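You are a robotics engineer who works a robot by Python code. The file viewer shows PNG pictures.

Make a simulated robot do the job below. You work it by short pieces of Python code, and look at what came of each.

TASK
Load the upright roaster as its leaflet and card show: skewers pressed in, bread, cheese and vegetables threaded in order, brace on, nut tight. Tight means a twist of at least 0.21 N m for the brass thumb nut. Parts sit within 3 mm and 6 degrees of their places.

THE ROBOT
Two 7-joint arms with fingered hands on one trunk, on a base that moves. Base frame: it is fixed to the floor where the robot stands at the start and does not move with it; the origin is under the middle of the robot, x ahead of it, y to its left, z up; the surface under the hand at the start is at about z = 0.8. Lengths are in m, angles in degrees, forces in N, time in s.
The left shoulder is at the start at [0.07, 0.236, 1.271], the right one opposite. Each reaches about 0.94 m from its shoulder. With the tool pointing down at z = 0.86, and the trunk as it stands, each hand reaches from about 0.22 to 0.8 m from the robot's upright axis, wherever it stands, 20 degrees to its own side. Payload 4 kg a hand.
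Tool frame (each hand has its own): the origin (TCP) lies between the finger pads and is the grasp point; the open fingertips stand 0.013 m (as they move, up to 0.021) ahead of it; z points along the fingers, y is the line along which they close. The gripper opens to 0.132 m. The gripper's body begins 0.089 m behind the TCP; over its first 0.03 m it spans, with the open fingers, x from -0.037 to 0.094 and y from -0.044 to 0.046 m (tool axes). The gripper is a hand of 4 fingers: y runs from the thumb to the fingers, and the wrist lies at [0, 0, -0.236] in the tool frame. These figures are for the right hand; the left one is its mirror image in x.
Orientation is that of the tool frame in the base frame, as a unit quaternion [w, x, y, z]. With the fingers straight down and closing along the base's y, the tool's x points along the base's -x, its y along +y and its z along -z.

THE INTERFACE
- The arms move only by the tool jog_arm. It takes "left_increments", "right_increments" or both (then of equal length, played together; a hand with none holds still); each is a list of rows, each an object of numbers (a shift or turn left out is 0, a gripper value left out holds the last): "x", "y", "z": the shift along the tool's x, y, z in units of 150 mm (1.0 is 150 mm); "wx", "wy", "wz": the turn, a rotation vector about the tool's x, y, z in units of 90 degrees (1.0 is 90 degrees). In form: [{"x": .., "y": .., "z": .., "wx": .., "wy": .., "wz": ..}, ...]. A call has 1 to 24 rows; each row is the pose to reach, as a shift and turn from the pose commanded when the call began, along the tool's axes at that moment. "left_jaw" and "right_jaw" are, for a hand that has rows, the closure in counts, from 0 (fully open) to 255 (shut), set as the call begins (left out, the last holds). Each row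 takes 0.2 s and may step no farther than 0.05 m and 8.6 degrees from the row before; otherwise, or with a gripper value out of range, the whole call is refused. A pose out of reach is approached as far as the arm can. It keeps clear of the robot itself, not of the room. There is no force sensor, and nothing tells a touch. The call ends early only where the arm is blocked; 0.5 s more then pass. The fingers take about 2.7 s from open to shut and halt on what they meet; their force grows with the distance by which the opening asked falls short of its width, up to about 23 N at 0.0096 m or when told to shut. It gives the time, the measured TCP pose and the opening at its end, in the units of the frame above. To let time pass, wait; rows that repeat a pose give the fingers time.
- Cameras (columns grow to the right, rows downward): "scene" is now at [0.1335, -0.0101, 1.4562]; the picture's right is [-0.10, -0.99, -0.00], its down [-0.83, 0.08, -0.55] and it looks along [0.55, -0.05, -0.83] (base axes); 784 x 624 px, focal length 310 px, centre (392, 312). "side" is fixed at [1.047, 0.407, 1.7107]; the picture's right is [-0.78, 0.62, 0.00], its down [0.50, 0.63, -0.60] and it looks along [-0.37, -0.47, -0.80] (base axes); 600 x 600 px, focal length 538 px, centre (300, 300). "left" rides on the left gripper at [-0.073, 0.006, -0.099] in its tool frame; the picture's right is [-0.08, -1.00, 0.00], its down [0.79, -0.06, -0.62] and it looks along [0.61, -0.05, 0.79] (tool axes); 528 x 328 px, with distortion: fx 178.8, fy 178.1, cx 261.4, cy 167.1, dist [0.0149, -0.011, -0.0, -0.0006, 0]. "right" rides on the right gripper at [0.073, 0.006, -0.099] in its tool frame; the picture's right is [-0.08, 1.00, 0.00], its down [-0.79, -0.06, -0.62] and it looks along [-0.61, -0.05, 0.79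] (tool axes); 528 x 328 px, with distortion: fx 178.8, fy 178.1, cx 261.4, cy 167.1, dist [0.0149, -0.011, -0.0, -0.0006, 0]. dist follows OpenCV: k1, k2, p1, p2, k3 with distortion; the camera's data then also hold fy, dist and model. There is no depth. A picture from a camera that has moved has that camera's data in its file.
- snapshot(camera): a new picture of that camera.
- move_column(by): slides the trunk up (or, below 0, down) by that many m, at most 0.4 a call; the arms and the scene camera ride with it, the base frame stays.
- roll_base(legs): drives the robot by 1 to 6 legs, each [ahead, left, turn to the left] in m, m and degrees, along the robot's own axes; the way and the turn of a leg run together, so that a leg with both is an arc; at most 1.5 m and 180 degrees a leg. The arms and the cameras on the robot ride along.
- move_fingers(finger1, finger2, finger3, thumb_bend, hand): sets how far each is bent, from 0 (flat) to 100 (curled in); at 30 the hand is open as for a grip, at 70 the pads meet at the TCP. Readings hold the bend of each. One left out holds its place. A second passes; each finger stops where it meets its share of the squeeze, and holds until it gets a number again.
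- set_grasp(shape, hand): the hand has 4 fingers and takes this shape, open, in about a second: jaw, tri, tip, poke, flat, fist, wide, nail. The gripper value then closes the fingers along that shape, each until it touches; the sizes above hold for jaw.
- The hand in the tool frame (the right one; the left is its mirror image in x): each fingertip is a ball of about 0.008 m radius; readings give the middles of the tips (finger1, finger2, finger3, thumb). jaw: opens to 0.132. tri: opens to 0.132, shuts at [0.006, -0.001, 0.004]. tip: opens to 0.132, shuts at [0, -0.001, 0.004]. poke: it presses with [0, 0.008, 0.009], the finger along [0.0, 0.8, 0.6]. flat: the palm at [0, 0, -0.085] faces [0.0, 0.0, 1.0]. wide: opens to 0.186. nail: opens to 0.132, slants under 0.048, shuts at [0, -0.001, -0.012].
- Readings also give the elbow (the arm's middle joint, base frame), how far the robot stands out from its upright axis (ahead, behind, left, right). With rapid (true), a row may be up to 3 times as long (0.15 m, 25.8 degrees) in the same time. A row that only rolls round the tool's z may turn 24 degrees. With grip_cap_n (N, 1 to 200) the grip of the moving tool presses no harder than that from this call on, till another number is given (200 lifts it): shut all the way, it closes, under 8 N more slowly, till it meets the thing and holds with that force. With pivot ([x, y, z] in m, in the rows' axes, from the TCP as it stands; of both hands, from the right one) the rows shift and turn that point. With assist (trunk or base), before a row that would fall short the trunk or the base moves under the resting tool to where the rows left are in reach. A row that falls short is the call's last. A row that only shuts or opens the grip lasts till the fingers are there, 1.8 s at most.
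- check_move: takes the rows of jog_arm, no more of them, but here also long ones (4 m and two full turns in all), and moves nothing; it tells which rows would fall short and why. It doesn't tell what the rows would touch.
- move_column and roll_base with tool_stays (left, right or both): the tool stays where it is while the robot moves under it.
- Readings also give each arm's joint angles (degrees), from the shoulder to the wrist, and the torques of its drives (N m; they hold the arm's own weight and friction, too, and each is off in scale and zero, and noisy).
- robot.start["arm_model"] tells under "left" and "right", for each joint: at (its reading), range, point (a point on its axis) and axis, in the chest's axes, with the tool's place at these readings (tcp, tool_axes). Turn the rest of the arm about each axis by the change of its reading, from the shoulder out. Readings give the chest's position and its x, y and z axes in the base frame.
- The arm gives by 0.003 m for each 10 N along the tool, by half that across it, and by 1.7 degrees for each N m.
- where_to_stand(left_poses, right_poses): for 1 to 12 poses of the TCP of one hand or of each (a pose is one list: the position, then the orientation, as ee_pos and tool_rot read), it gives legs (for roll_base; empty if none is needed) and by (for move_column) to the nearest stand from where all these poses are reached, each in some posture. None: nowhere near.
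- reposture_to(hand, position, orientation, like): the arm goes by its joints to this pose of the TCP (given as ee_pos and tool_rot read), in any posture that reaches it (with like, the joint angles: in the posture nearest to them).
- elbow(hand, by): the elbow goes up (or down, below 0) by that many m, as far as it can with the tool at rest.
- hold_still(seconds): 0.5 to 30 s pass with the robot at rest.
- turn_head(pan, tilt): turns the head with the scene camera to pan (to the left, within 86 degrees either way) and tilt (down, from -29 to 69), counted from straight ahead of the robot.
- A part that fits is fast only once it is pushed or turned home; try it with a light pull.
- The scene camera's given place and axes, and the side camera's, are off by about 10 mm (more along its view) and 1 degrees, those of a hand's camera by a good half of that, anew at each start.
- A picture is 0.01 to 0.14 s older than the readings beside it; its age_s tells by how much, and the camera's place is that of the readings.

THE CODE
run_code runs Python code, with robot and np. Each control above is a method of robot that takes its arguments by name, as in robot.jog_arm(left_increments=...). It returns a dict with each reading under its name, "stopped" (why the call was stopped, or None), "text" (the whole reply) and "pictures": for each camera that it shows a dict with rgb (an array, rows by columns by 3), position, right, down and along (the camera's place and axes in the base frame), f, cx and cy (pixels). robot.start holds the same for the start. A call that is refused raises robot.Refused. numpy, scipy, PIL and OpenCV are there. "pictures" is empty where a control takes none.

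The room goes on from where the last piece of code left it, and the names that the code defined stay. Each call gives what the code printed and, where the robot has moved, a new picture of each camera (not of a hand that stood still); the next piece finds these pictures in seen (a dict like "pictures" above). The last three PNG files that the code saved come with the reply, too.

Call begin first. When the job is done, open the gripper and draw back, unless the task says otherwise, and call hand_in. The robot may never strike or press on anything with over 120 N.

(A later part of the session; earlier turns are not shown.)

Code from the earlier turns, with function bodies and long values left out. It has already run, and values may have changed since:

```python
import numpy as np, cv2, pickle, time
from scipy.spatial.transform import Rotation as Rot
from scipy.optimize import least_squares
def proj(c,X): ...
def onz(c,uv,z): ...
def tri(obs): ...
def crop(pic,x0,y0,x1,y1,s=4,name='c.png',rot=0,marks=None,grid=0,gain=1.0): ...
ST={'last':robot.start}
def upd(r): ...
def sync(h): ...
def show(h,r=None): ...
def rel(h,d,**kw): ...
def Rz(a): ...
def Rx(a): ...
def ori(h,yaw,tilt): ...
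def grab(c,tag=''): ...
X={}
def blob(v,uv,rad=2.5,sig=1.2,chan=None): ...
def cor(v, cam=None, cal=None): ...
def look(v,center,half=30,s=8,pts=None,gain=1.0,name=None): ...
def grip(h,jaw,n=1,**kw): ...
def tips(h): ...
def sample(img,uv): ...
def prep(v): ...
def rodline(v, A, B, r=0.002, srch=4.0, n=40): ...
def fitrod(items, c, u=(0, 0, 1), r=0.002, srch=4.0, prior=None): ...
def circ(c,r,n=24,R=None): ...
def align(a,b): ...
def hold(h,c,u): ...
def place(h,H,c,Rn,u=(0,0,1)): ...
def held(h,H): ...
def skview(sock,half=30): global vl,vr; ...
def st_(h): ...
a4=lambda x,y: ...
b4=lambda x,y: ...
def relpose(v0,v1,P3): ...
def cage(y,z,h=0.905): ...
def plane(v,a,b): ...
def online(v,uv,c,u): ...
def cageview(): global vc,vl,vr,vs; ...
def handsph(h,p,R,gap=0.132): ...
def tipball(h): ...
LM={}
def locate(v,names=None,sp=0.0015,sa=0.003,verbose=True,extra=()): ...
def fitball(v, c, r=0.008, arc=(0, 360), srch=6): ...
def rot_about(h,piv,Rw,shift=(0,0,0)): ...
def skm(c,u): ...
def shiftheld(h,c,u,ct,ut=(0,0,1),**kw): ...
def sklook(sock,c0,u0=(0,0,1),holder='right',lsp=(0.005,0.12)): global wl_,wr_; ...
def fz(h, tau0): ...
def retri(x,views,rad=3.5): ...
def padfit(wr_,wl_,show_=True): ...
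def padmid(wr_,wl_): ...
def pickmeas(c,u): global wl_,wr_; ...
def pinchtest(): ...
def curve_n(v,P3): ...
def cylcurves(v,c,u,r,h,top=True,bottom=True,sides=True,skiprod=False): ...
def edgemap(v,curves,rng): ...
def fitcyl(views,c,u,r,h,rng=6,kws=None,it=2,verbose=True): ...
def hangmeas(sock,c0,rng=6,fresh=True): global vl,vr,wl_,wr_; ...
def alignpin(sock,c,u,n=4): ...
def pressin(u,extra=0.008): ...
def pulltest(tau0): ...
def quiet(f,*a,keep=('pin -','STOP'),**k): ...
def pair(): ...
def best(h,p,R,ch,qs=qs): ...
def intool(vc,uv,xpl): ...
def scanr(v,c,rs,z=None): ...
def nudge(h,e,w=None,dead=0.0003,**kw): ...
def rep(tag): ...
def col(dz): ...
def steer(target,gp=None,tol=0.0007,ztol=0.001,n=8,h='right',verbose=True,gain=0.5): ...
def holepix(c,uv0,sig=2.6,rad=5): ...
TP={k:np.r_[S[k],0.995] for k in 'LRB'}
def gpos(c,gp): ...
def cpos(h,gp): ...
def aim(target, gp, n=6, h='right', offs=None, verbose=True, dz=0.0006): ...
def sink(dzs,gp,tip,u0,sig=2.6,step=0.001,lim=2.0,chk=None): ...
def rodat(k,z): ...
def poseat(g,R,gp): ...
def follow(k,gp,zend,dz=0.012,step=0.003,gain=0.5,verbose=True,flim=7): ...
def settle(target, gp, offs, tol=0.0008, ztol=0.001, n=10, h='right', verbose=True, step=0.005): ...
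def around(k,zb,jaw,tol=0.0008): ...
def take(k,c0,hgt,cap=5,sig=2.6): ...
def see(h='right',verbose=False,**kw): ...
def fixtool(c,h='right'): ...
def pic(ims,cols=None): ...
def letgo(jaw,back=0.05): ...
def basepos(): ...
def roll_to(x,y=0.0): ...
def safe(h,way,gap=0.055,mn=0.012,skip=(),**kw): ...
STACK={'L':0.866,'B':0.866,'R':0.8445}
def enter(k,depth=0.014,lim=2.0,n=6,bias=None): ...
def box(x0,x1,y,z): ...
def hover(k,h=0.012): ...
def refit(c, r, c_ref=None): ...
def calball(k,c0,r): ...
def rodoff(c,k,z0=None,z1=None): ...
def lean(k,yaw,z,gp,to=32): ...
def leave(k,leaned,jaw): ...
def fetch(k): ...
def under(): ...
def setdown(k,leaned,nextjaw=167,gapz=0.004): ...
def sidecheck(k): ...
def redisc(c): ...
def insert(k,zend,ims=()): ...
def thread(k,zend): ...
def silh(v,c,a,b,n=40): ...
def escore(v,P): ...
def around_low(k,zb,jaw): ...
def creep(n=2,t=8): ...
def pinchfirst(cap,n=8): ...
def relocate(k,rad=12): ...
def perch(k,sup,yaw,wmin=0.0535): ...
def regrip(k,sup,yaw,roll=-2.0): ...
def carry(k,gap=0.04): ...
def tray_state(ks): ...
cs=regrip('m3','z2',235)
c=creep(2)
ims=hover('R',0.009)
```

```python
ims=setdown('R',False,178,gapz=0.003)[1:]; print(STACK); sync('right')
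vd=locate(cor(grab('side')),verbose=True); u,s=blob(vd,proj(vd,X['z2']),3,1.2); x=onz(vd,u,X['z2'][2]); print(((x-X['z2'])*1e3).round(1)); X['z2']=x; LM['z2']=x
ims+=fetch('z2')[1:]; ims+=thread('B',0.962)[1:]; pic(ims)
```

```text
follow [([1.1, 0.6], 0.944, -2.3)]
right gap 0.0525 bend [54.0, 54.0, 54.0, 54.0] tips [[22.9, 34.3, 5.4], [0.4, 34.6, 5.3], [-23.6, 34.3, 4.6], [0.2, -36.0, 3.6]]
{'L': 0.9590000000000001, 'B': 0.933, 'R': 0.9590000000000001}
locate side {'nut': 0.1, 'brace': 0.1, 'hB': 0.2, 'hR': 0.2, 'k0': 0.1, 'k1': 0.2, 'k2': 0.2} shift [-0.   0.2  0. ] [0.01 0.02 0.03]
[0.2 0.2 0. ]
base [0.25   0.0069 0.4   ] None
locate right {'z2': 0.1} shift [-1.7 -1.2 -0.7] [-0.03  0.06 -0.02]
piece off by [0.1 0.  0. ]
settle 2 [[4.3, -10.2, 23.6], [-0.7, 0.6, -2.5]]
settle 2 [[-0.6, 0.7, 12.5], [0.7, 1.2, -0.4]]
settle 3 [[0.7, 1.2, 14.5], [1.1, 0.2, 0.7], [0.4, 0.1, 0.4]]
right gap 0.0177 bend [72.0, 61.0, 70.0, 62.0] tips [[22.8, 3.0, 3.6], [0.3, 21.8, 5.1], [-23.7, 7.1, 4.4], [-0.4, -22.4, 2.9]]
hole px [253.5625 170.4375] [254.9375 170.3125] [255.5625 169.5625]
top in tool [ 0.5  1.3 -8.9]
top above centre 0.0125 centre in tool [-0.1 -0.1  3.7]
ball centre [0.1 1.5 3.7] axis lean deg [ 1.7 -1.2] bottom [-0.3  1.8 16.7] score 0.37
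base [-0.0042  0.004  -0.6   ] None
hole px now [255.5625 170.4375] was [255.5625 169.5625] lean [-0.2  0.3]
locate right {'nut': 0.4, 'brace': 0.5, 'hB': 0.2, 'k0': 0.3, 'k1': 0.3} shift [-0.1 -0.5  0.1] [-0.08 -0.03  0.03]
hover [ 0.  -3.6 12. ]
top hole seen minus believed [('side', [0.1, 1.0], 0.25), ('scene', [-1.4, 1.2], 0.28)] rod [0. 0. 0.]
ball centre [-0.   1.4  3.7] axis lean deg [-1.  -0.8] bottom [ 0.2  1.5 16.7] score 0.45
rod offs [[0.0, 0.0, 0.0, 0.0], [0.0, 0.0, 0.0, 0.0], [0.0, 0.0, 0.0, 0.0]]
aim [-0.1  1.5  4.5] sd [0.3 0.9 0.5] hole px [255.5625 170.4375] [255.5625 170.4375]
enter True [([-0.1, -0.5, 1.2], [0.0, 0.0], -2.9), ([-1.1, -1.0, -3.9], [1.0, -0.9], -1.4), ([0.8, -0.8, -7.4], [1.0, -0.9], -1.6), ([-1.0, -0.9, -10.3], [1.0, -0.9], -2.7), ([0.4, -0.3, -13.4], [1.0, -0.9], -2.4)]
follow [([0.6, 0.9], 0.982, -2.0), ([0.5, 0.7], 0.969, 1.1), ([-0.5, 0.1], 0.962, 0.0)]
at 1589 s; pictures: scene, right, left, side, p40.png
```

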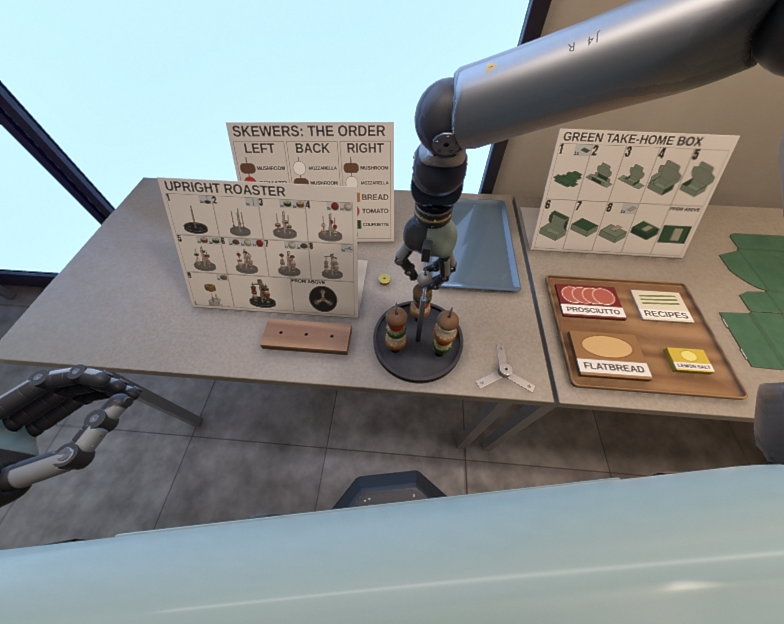

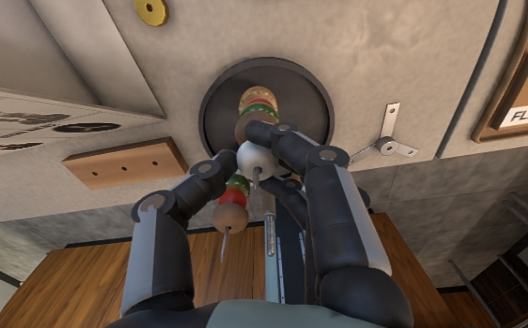

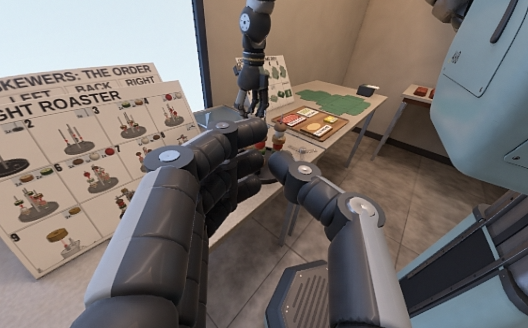

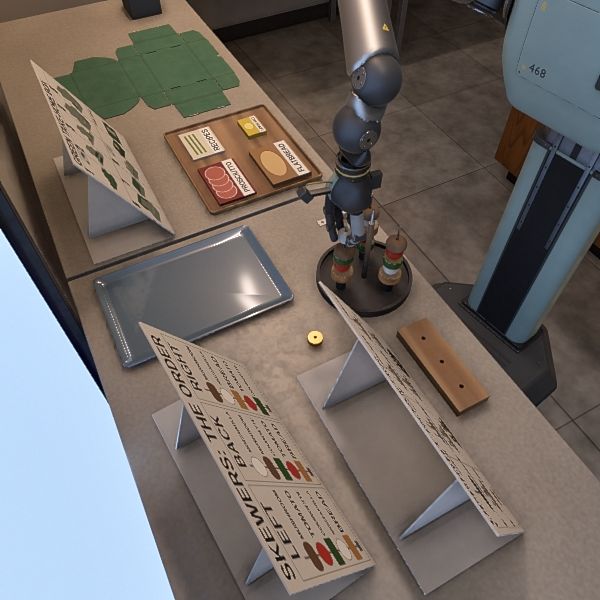

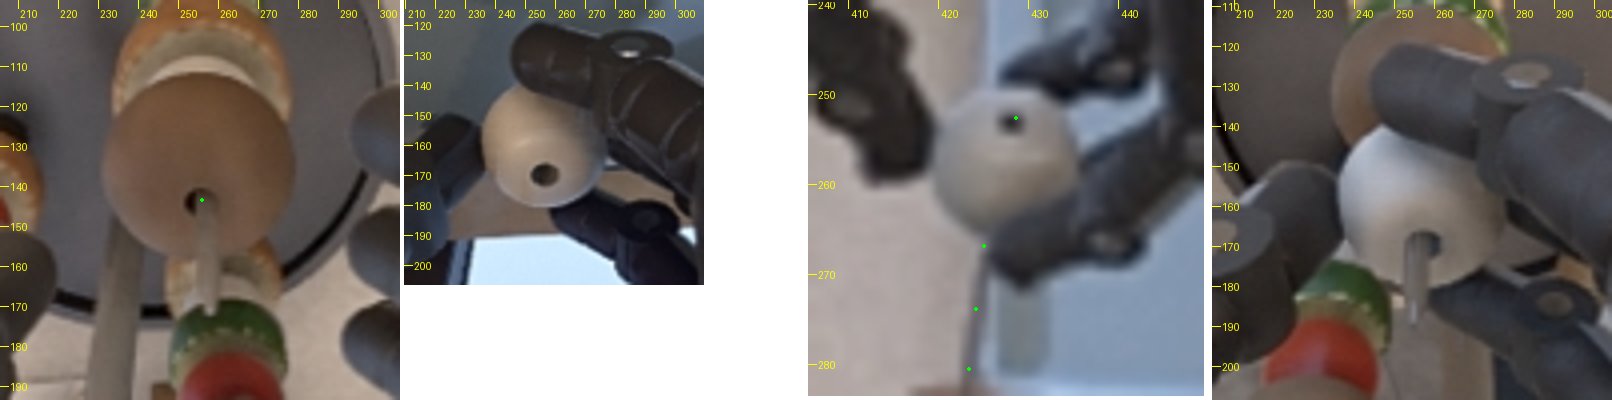

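```python
ims=setdown('B',False,190,gapz=0.003); print(STACK)
sync('left')
LINS=(np.array([0.335,0.03,0.875]),ori('left',-45,90))
safe('left',[(np.array([0.30,0.15,0.97]),ori('left',-50,90)),LINS],gap=0.13,jaw=0,grip_cap_n=30,mn=0.02); show('left')
for i in range(2): grip('left',0)
vl=cor(grab('left'))
hub=X['brace']; safe('right',[(np.r_[hub[:2]+[0.03,-0.02],1.0],ori('right',230,0)),(np.r_[hub[:2],0.90],ori('right',260,0))],gap=0.035,astep=8); c=see(verbose=True)
crop(vl,150,0,400,200,5,'st.png',gain=1.3); crop(c,160,30,360,200,5,'br.png',grid=20,marks=[proj(c,X[k]) for k in ('brace','hL','hB','hR')])
```

```text
follow [([0.6, 0.6], 0.95, -1.2)]
right gap 0.05 bend [55.0, 55.0, 55.0, 55.0] tips [[23.4, 32.5, 4.4], [0.6, 32.3, 6.5], [-23.0, 32.7, 5.0], [-0.8, -35.5, 4.8]]
{'L': 0.9590000000000001, 'B': 0.9590000000000001, 'R': 0.9590000000000001}
left t 1604.7 p [0.335  0.0292 0.8742] err mm [ 0.  -0.8 -0.8] deg [0.03 0.07 0.1 ] gap 0.132 q [-11.6, 50.6, -67.2, 120.1, 32.3, 14.8, 106.5] stop None
locate right {'brace': 0.4, 'hB': 0.4} shift [ 0.7  0.4 -0.5] [ 0.    0.03 -0.08]
at 1610 s; pictures: scene, right, left, side, st.png, br.png
```

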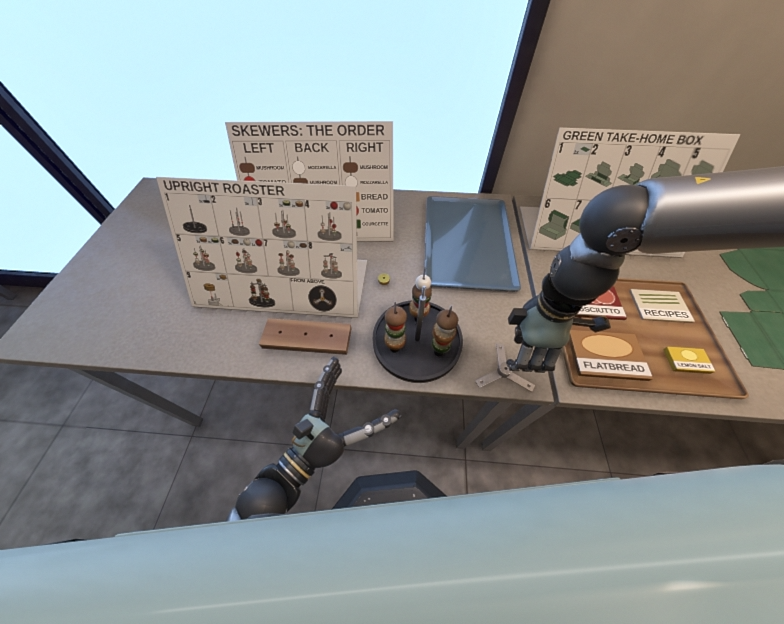

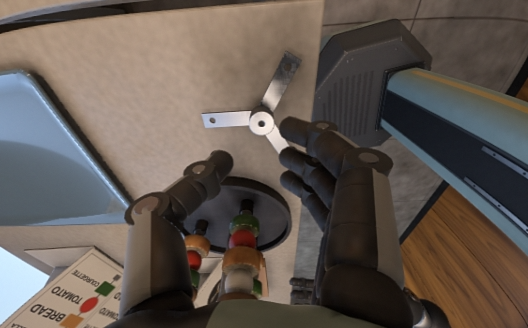

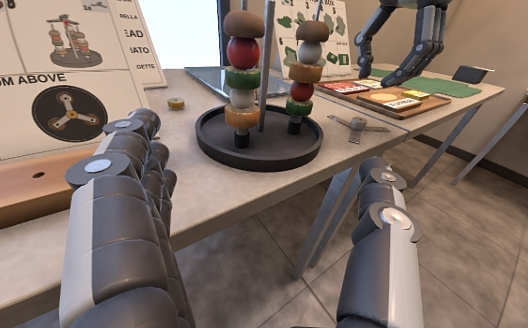

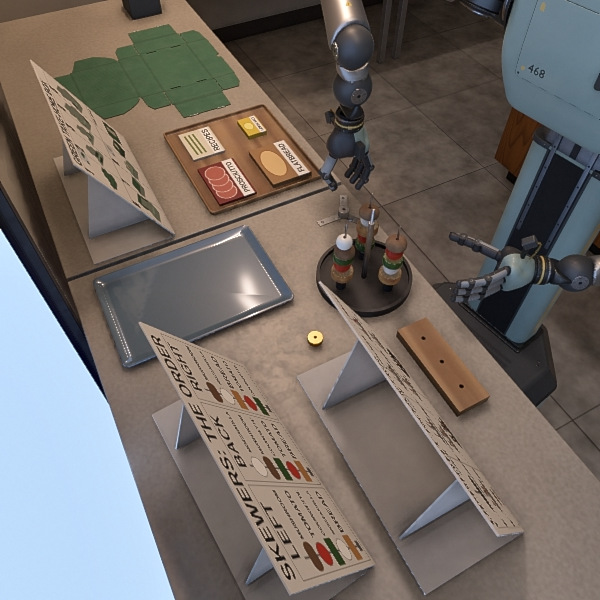

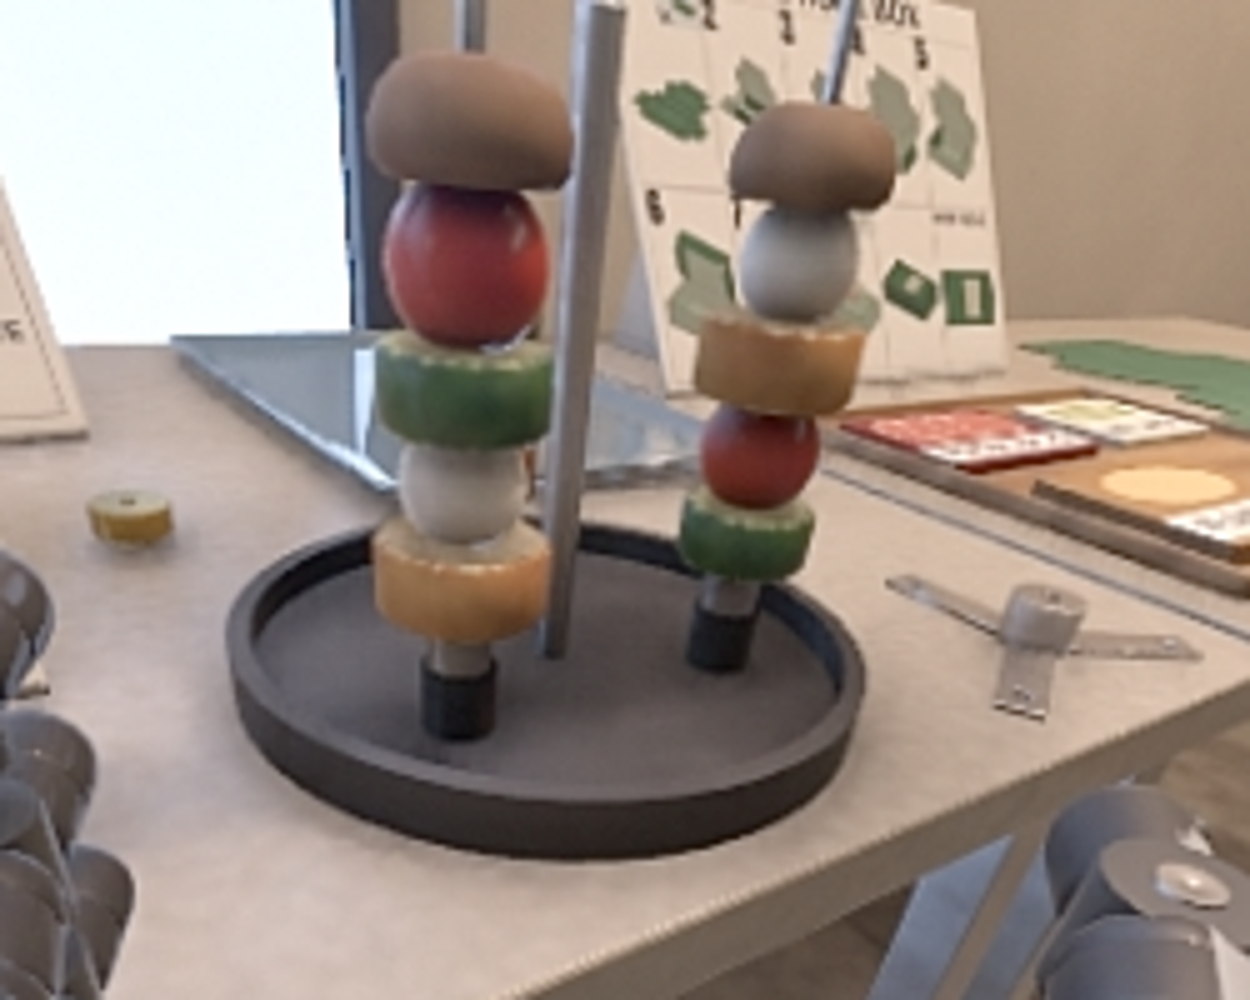

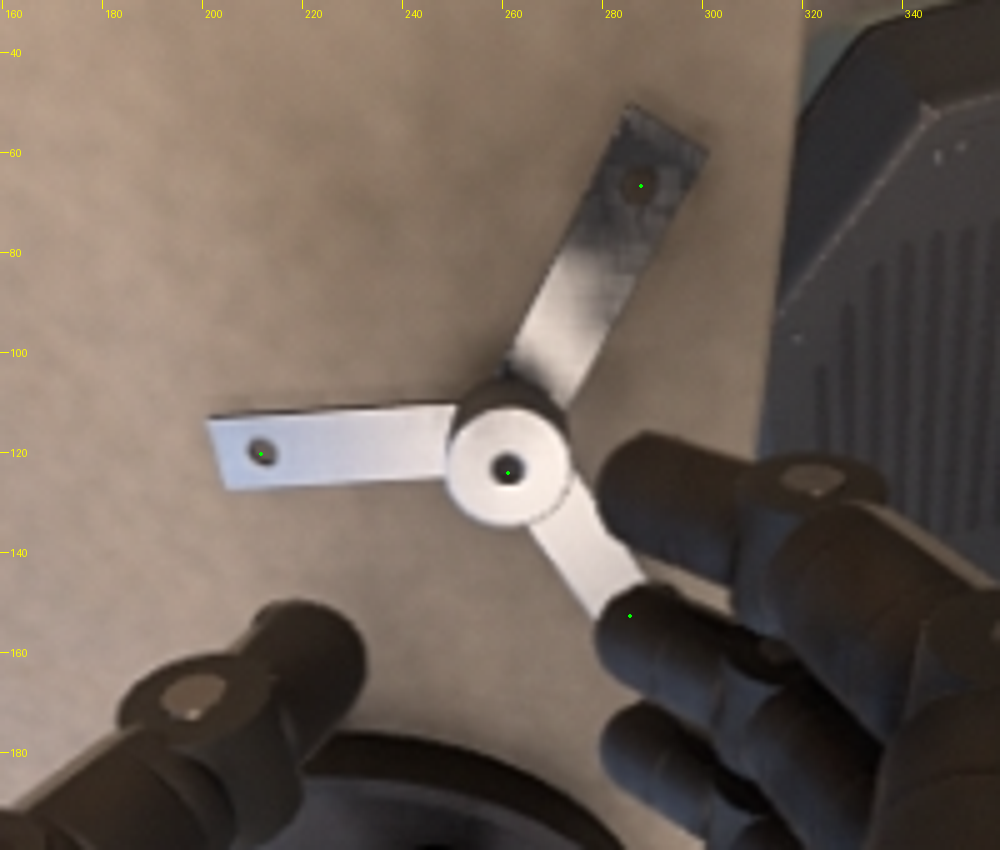

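```python
crop(vl,0,0,140,170,6,'lf.png',gain=1.2)
grip('left',245,grip_cap_n=10); grip('left',245)
LOBS=(np.array([0.35,0.02,0.965]),ori('left',-42,90)); safe('left',[LOBS],gap=0.01,mn=0.03)
YB=289.4; PS=np.array([0.4691,-0.1006,1.006]); SV=[]
upd(robot.set_grasp(shape='tri',hand='right')); grip('right',188,grip_cap_n=10); grip('right',188)
safe('right',[(np.array([0.40,-0.26,1.05]),ori('right',YB,0))],gap=0.1)
for d in ([-0.035,-0.0],[0.0,-0.0],[0.03,0.03],[0.0,0.045]):
    safe('right',[(np.r_[PS[:2]+d,1.045],ori('right',YB,0))],gap=0.035); upd(robot.hold_still(seconds=0.5)); SV.append(see(verbose=True))
safe('right',[(np.array([0.40,-0.26,1.05]),None)],gap=0.035)
SV+= [locate(cor(grab(n))) for n in ('left','scene','side')]
pic([look(v,PS-[0,0,0.004],14,8,pts=[PS,PS-[0,0,0.036]],gain=1.3) for v in SV]+[look(v,TP[k],14,8,pts=[TP[k]],gain=1.3) for k in 'LRB' for v in SV],cols=len(SV))
```

```text
locate right {'nut': 0.1, 'hL': 0.1} shift [ 0.6  0.2 -1.8] [-0.01 -0.01 -0.06]
locate right {'nut': 0.5, 'hL': 0.2, 'k0': 0.4, 'k1': 0.3, 'k2': 0.3} shift [-0.3  0.2 -2. ] [-0.01 -0.03 -0.01]
locate right {'nut': 0.1, 'k0': 0.1, 'k1': 0.1, 'k2': 0.1} shift [ 0.2 -1.3  0.3] [-0.08 -0.02  0.05]
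locate right {'nut': 0.1, 'k0': 0.1} shift [-0.2 -1.4 -0.4] [-0.11  0.02 -0.02]
locate left {'brace': 0.1, 'hL': 0.2, 'k1': 0.1, 'k2': 0.1} shift [-1.9  1.1  1.4] [-0.1   0.09  0.11]
locate scene {'nut': 0.1, 'brace': 0.2, 'hL': 0.2, 'hB': 0.1, 'hR': 0.0, 'k0': 0.1, 'k1': 0.1, 'k2': 0.0} shift [-0.1 -0.1  0.2] [-0.03 -0.01  0.07]
locate side {'nut': 0.1, 'brace': 0.0, 'hB': 0.3, 'hR': 0.3, 'k0': 0.1, 'k1': 0.2, 'k2': 0.2} shift [-0.   0.   0.1] [0.02 0.02 0.04]
at 1630 s; pictures: scene, right, left, side, lf.png, p41.png
```

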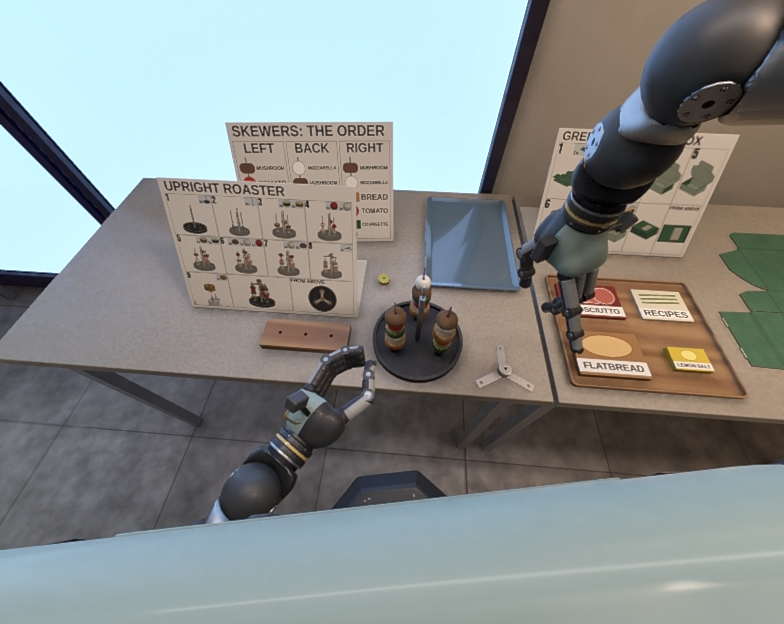

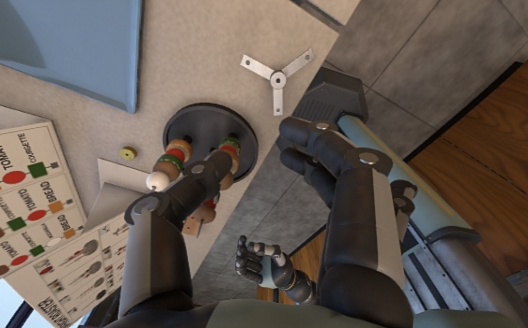

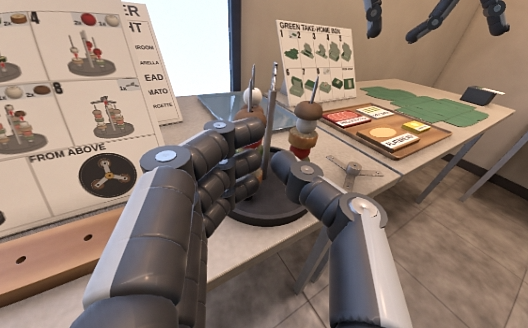

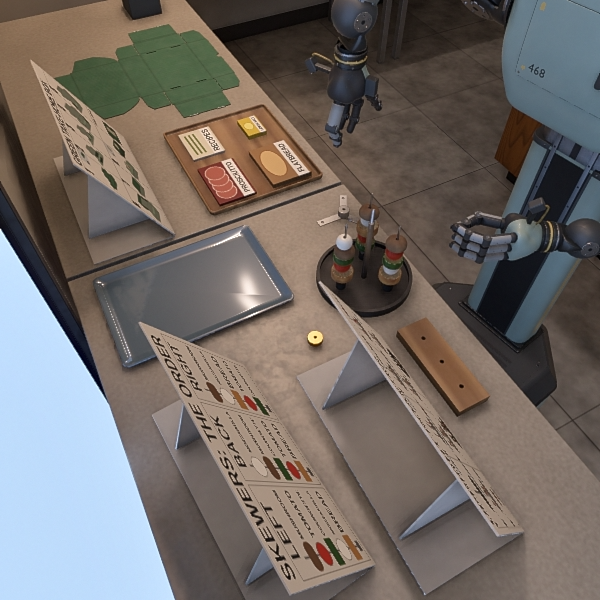

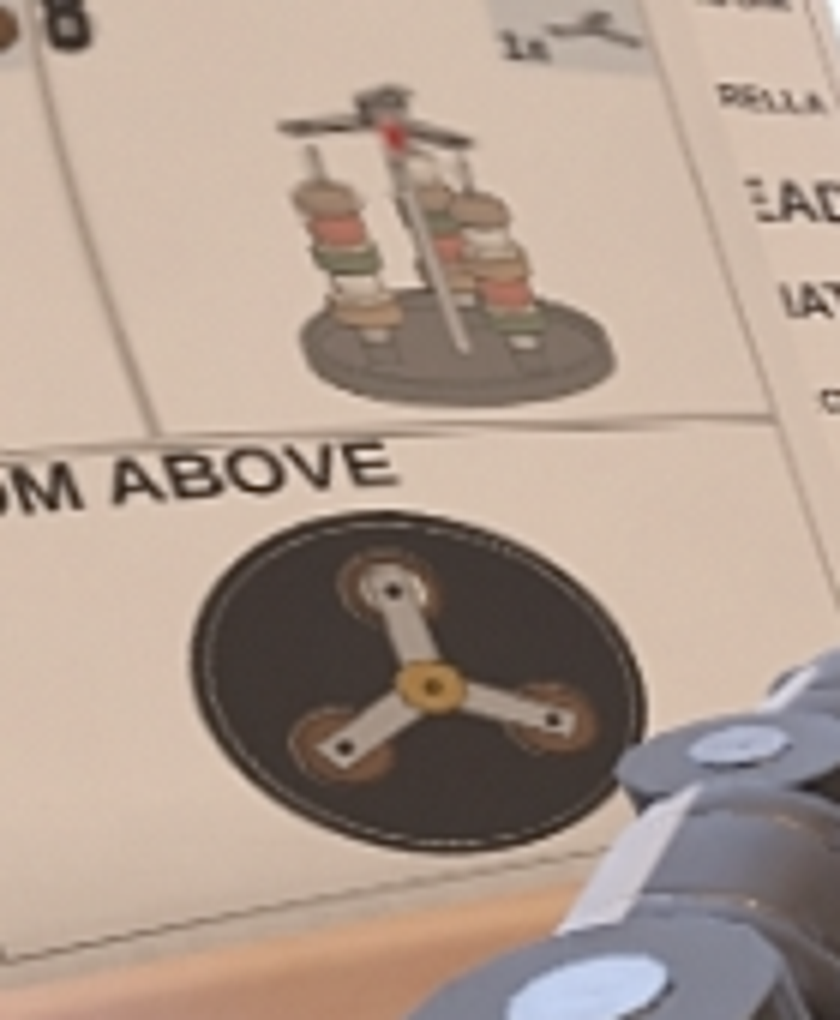

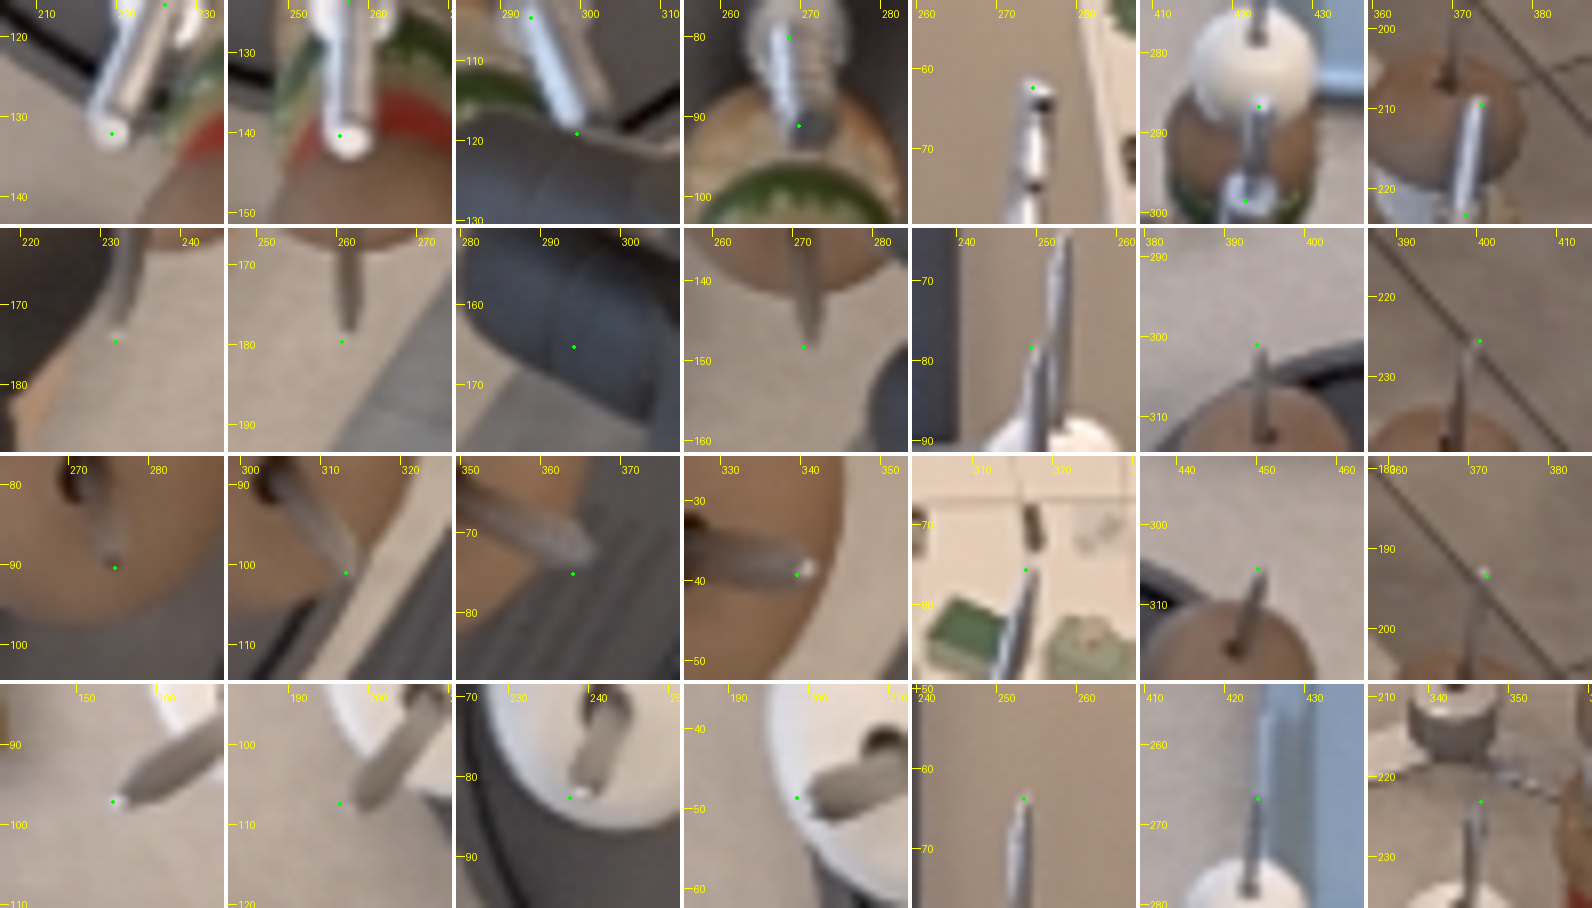

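```python
o=[(0,(219.3,132.0)),(1,(257.2,141.0)),(3,(271.5,91.5)),(4,(275.3,62.3)),(5,(423,286.8)),(6,(373.2,209.5))]
x,res=tri([(SV[i],u) for i,u in o]); print(x,res); PS=x
print(tri([(SV[i],u) for i,u in o[:3]]), tri([(SV[i],u) for i,u in o[3:]]))
GPt=np.array([0.0045,0.0,0.0045]); hub=X['brace']; tips('right')
safe('right',[poseat(np.r_[hub[:2],0.87],ori('right',YB,0)@Rx(-1.5),GPt)],gap=0.035); offs=[]
c,e=settle(np.r_[hub[:2],0.84],GPt,offs,tol=0.0012,ztol=0.003,n=5,step=0.012); cb0=c; see(verbose=True)
c,e=settle(np.r_[hub[:2],0.824],GPt,offs,tol=0.002,ztol=0.002,n=3,step=0.004); tau0=np.array(ST['last']['right_joint torques'])
c0,e=settle(np.r_[hub[:2],0.8155],GPt,offs,tol=0.0007,ztol=0.0008,n=10,step=0.003); print(fz('right',tau0))
mk=[X[k] for k in ('brace','hL','hB','hR')]
pic([crop(x,150,70,370,230,3.5,None,grid=20,marks=list(proj(x,mk))+list(proj(x,circ(hub,0.0125)))) for x in (cb0,c0)])
```

```text
[ 0.4688 -0.1008  1.0063] [[0.4, 0.3], [-0.4, -0.5], [-1.2, -0.3], [-0.3, -0.0], [0.5, 0.1], [0.6, -0.1]]
(array([ 0.4686, -0.1017,  1.0084]), [[0.4, 0.6], [0.1, -0.1], [-0.4, -0.6]]) (array([ 0.4694, -0.101 ,  1.006 ]), [[-0.6, 0.1], [0.5, -0.1], [0.3, 0.0]])
right gap 0.0351 bend [60.0, 60.0, 1.0, 59.0] tips [[23.7, 25.5, 4.9], [0.8, 25.8, 5.1], [-22.8, 101.9, -11.9], [-0.2, -27.4, 3.4]]
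settle 3 [[3.0, -10.2, 35.2], [-3.1, 1.9, -3.8], [-0.1, 0.7, -2.1]]
locate right {'brace': 0.4, 'hL': 0.3, 'hB': 0.2} shift [ 0.7  0.  -0.8] [ 0.06  0.05 -0.01]
settle 2 [[-0.1, 0.7, 13.9], [-0.3, 0.7, -2.0]]
settle 4 [[0.3, 1.3, -1.2], [-0.2, 1.4, -1.1], [0.1, 0.3, -0.2]]
[ 1.   1.3 -2.7]
at 1636 s; pictures: scene, right, left, side, p42.png
```

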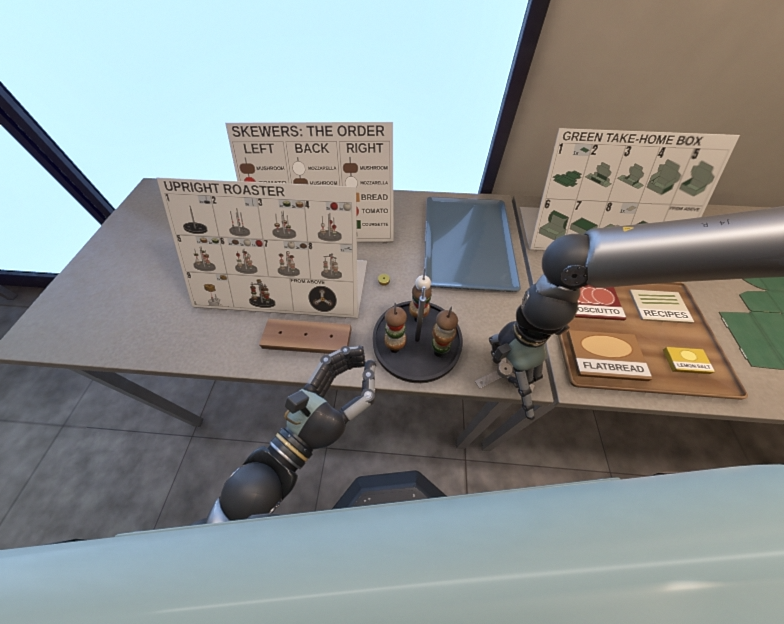

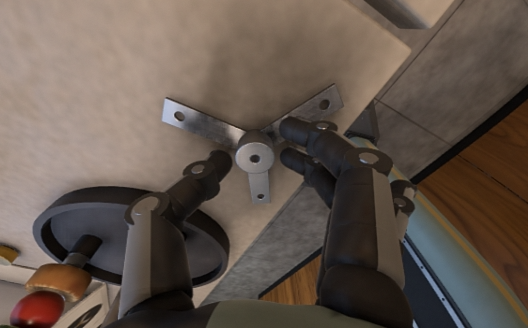

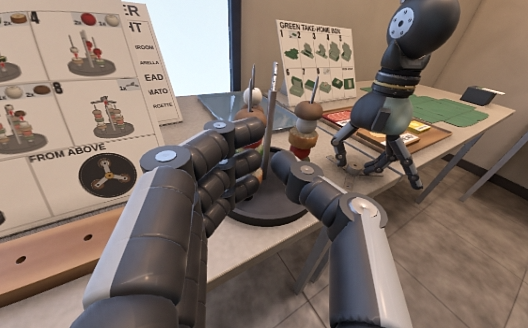

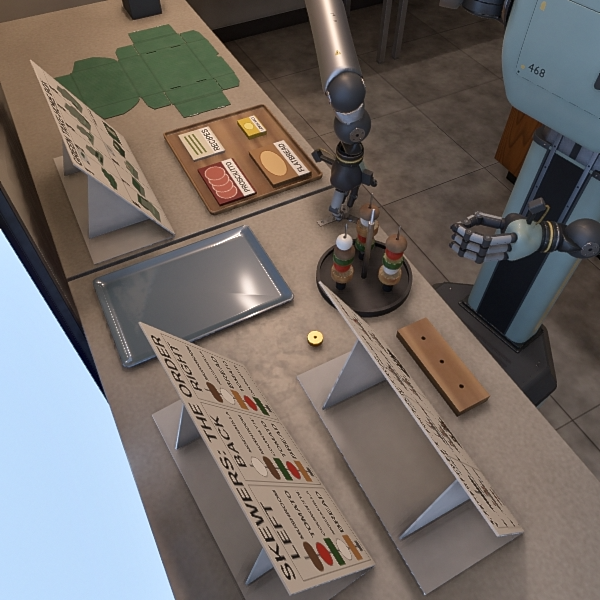

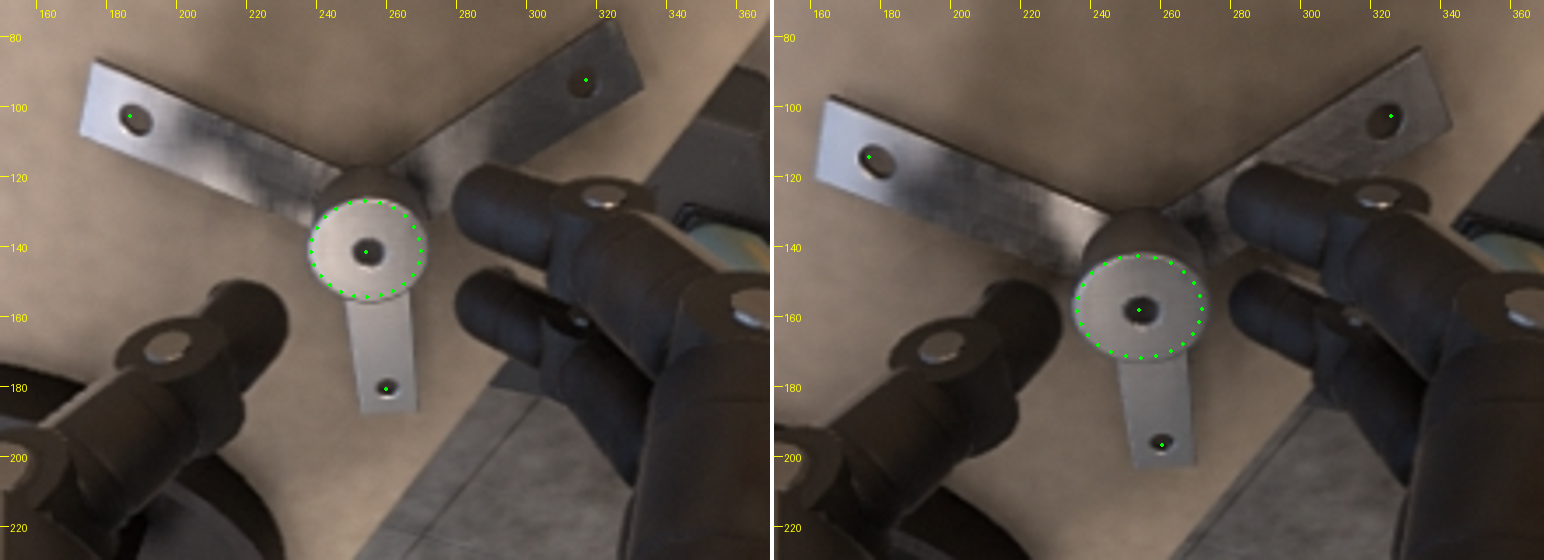

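```python
for k_ in ('brace','hL','hB','hR'): LM.pop(k_)
for i in range(3): grip('right',255,grip_cap_n=6); tips('right')
c1=see(); rel('right',[0,0,0.01],step=0.003,verbose=False); rel('right',[0,0,0.02],step=0.008,verbose=False); c2=see(); tips('right')
pic([crop(x,150,70,370,230,3.5,None,grid=20,gain=1.2) for x in (c1,c2)])
```

```text
right gap 0.0204 bend [68.0, 62.0, 1.0, 62.0] tips [[23.3, 11.0, 5.0], [0.3, 19.9, 5.8], [-22.8, 101.9, -11.9], [0.7, -22.8, 3.4]]
right gap 0.0174 bend [72.0, 63.0, 7.0, 63.0] tips [[22.9, 3.6, 4.2], [-0.1, 19.1, 5.0], [-23.8, 97.8, -9.3], [-0.4, -19.3, 3.6]]
right gap 0.0172 bend [72.0, 63.0, 20.0, 63.0] tips [[23.3, 3.1, 3.1], [-0.1, 19.1, 5.0], [-23.0, 85.3, -0.3], [-0.4, -19.3, 3.6]]
right gap 0.0169 bend [72.0, 63.0, 26.0, 63.0] tips [[23.3, 3.1, 3.1], [-0.7, 19.9, 5.1], [-23.2, 77.8, 3.8], [-0.4, -19.3, 3.6]]
at 1642 s; pictures: scene, right, side, p43.png
```

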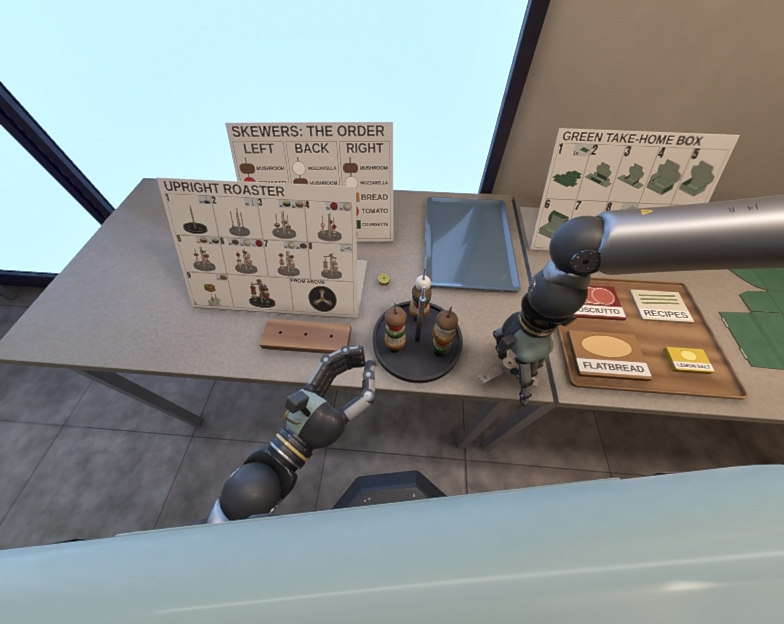

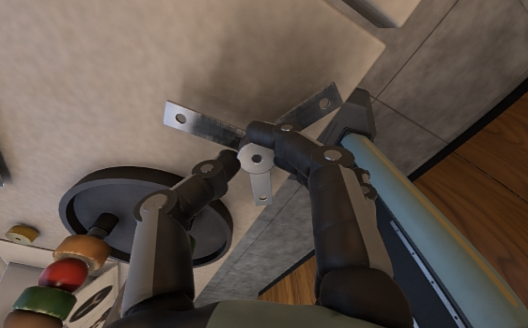

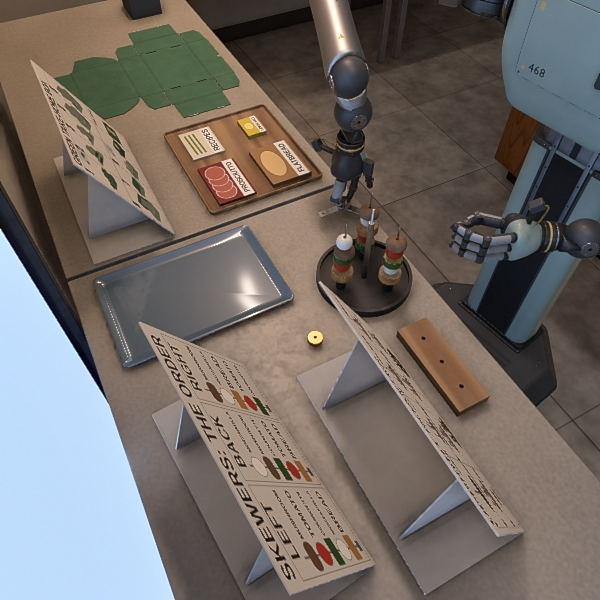

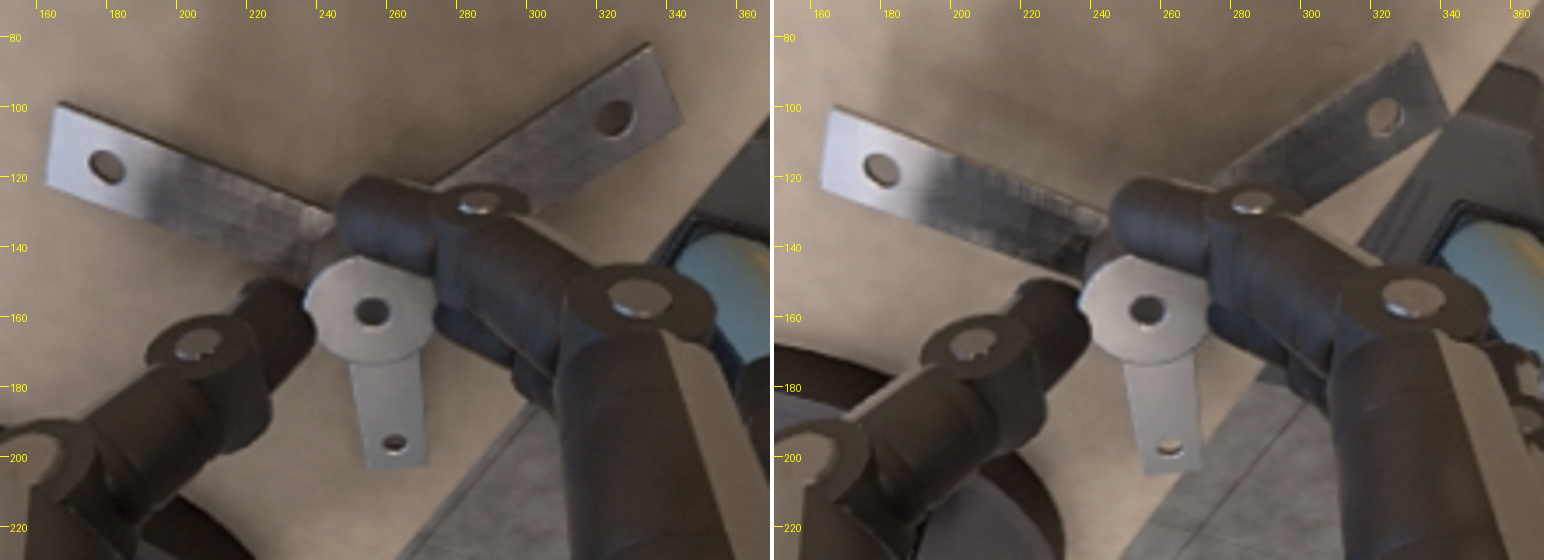

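```python
src='''
BR=dict(r=0.058,H=0.018,rh=0.0035,rhub=0.0135)
def bpts(H=None,r=None):
    r=r or BR['r']; a=np.radians([0,120,240]); return np.vstack([np.c_[r*np.cos(a),r*np.sin(a),0*a],[[0,0,H or BR['H']]]])
def holefit(v,P,Rb,rad,rng):
    o,s,U=edgemap(v,[circ(P,rad,28,Rb)],rng); return proj(v,P)+o,s
def bfit(v,p,Rb,rng=3.0,level=False,freeH=False,verbose=True):
    for it in range(2):
        P=p+bpts()@Rb.T; ob=[holefit(v,x,Rb,BR['rh'],rng if it==0 else 1.0) for x in P]; U=np.array([o[0] for o in ob])
        def f(x):
            Rn=Rot.from_rotvec(x[3:6]).as_matrix()@Rb; e=(proj(v,p+x[:3]+bpts(BR['H']+x[6])@Rn.T)-U).ravel()/0.25
            return np.r_[e,x[:3]/0.004,(Rn[:2,2]/0.002 if level else x[3:5]/0.05),x[6]/(0.005 if freeH else 1e-5)]
        s=least_squares(f,np.zeros(7),x_scale=.001); p=p+s.x[:3]; Rb=Rot.from_rotvec(s.x[3:6]).as_matrix()@Rb; BR['H']+=s.x[6]
    if verbose: print('brace',p,'tilt',np.degrees(Rb[:2,2]).round(2),'az',np.degrees(np.arctan2(Rb[1,0],Rb[0,0])).round(2),'H',round(BR['H'],4),'res',(s.fun[:8]*0.25).round(1),'sc',[round(o[1],2) for o in ob])
    return p,Rb
'''
open('lib10.py','a').write(src); exec(src)
p0=np.r_[hub[:2],0.803]; Rb0=Rz(109.4)
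for v in (cb0,c0,c1): pb,Rb=bfit(v,p0,Rb0,level=True,freeH=True)
HB=(c1['tR'].T@(pb-c1['tp']),c1['tR'].T@Rb); print('in tool',HB[0]*1e3)
def binhand(c,verbose=True):
    global HB
    pb,Rb=bfit(c,gpos(c,HB[0]),c['tR']@HB[1],rng=2.5,verbose=verbose); HB=(c['tR'].T@(pb-c['tp']),c['tR'].T@Rb)
    if verbose: print('in tool',(HB[0]*1e3).round(1))
    return pb,Rb
pb,Rb=binhand(c2); upd(robot.hold_still(seconds=5)); c=see(); pb,Rb=binhand(c); tips('right')
pic([crop(c,150,70,370,230,5,None,marks=list(proj(c,np.vstack([circ(x,0.0035,10,Rb) for x in pb+bpts()@Rb.T]+[circ(pb+Rb[:,2]*BR['H'],0.0135,20,Rb)]))))])
```

```text
brace [ 0.3713 -0.2785  0.8024] tilt [ 0.04 -0.05] az 109.17 H 0.0163 res [ 0.2 -0.3 -0.   0.2 -0.3 -0.   0.2  0. ] sc [0.77, 0.52, 0.77, 0.77]
brace [ 0.3711 -0.2776  0.8017] tilt [0.01 0.05] az 108.98 H 0.0163 res [-0.   0.2 -0.2 -0.  -0.  -0.1  0.2  0. ] sc [0.77, 0.72, 0.74, 0.77]
brace [ 0.3694 -0.2796  0.8038] tilt [0.01 0.06] az 110.26 H 0.0165 res [-0.   0.2 -0.2 -0.1 -0.  -0.1  0.3  0. ] sc [0.77, 0.67, 0.77, 0.77]
in tool [ 2.7289  1.1122 17.5377]
brace [ 0.372  -0.2773  0.8338] tilt [-0.64 -2.12] az 110.49 H 0.0165 res [ 0.2 -0.  -0.1  0.1 -0.1 -0.1  0.  -0.1] sc [0.57, 0.56, 0.75, 0.77]
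in tool [ 2.3  1.  17.9]
brace [ 0.3719 -0.2771  0.8337] tilt [-0.26 -1.96] az 110.6 H 0.0165 res [ 0. -0. -0.  0. -0. -0.  0.  0.] sc [0.56, 0.56, 0.76, 0.77]
in tool [ 2.1  0.9 18. ]
right gap 0.0169 bend [72.0, 63.0, 26.0, 63.0] tips [[23.3, 3.1, 3.1], [-0.7, 19.9, 5.1], [-23.2, 77.8, 3.8], [-0.4, -19.3, 3.6]]
at 1647 s; pictures: scene, side, p44.png
```

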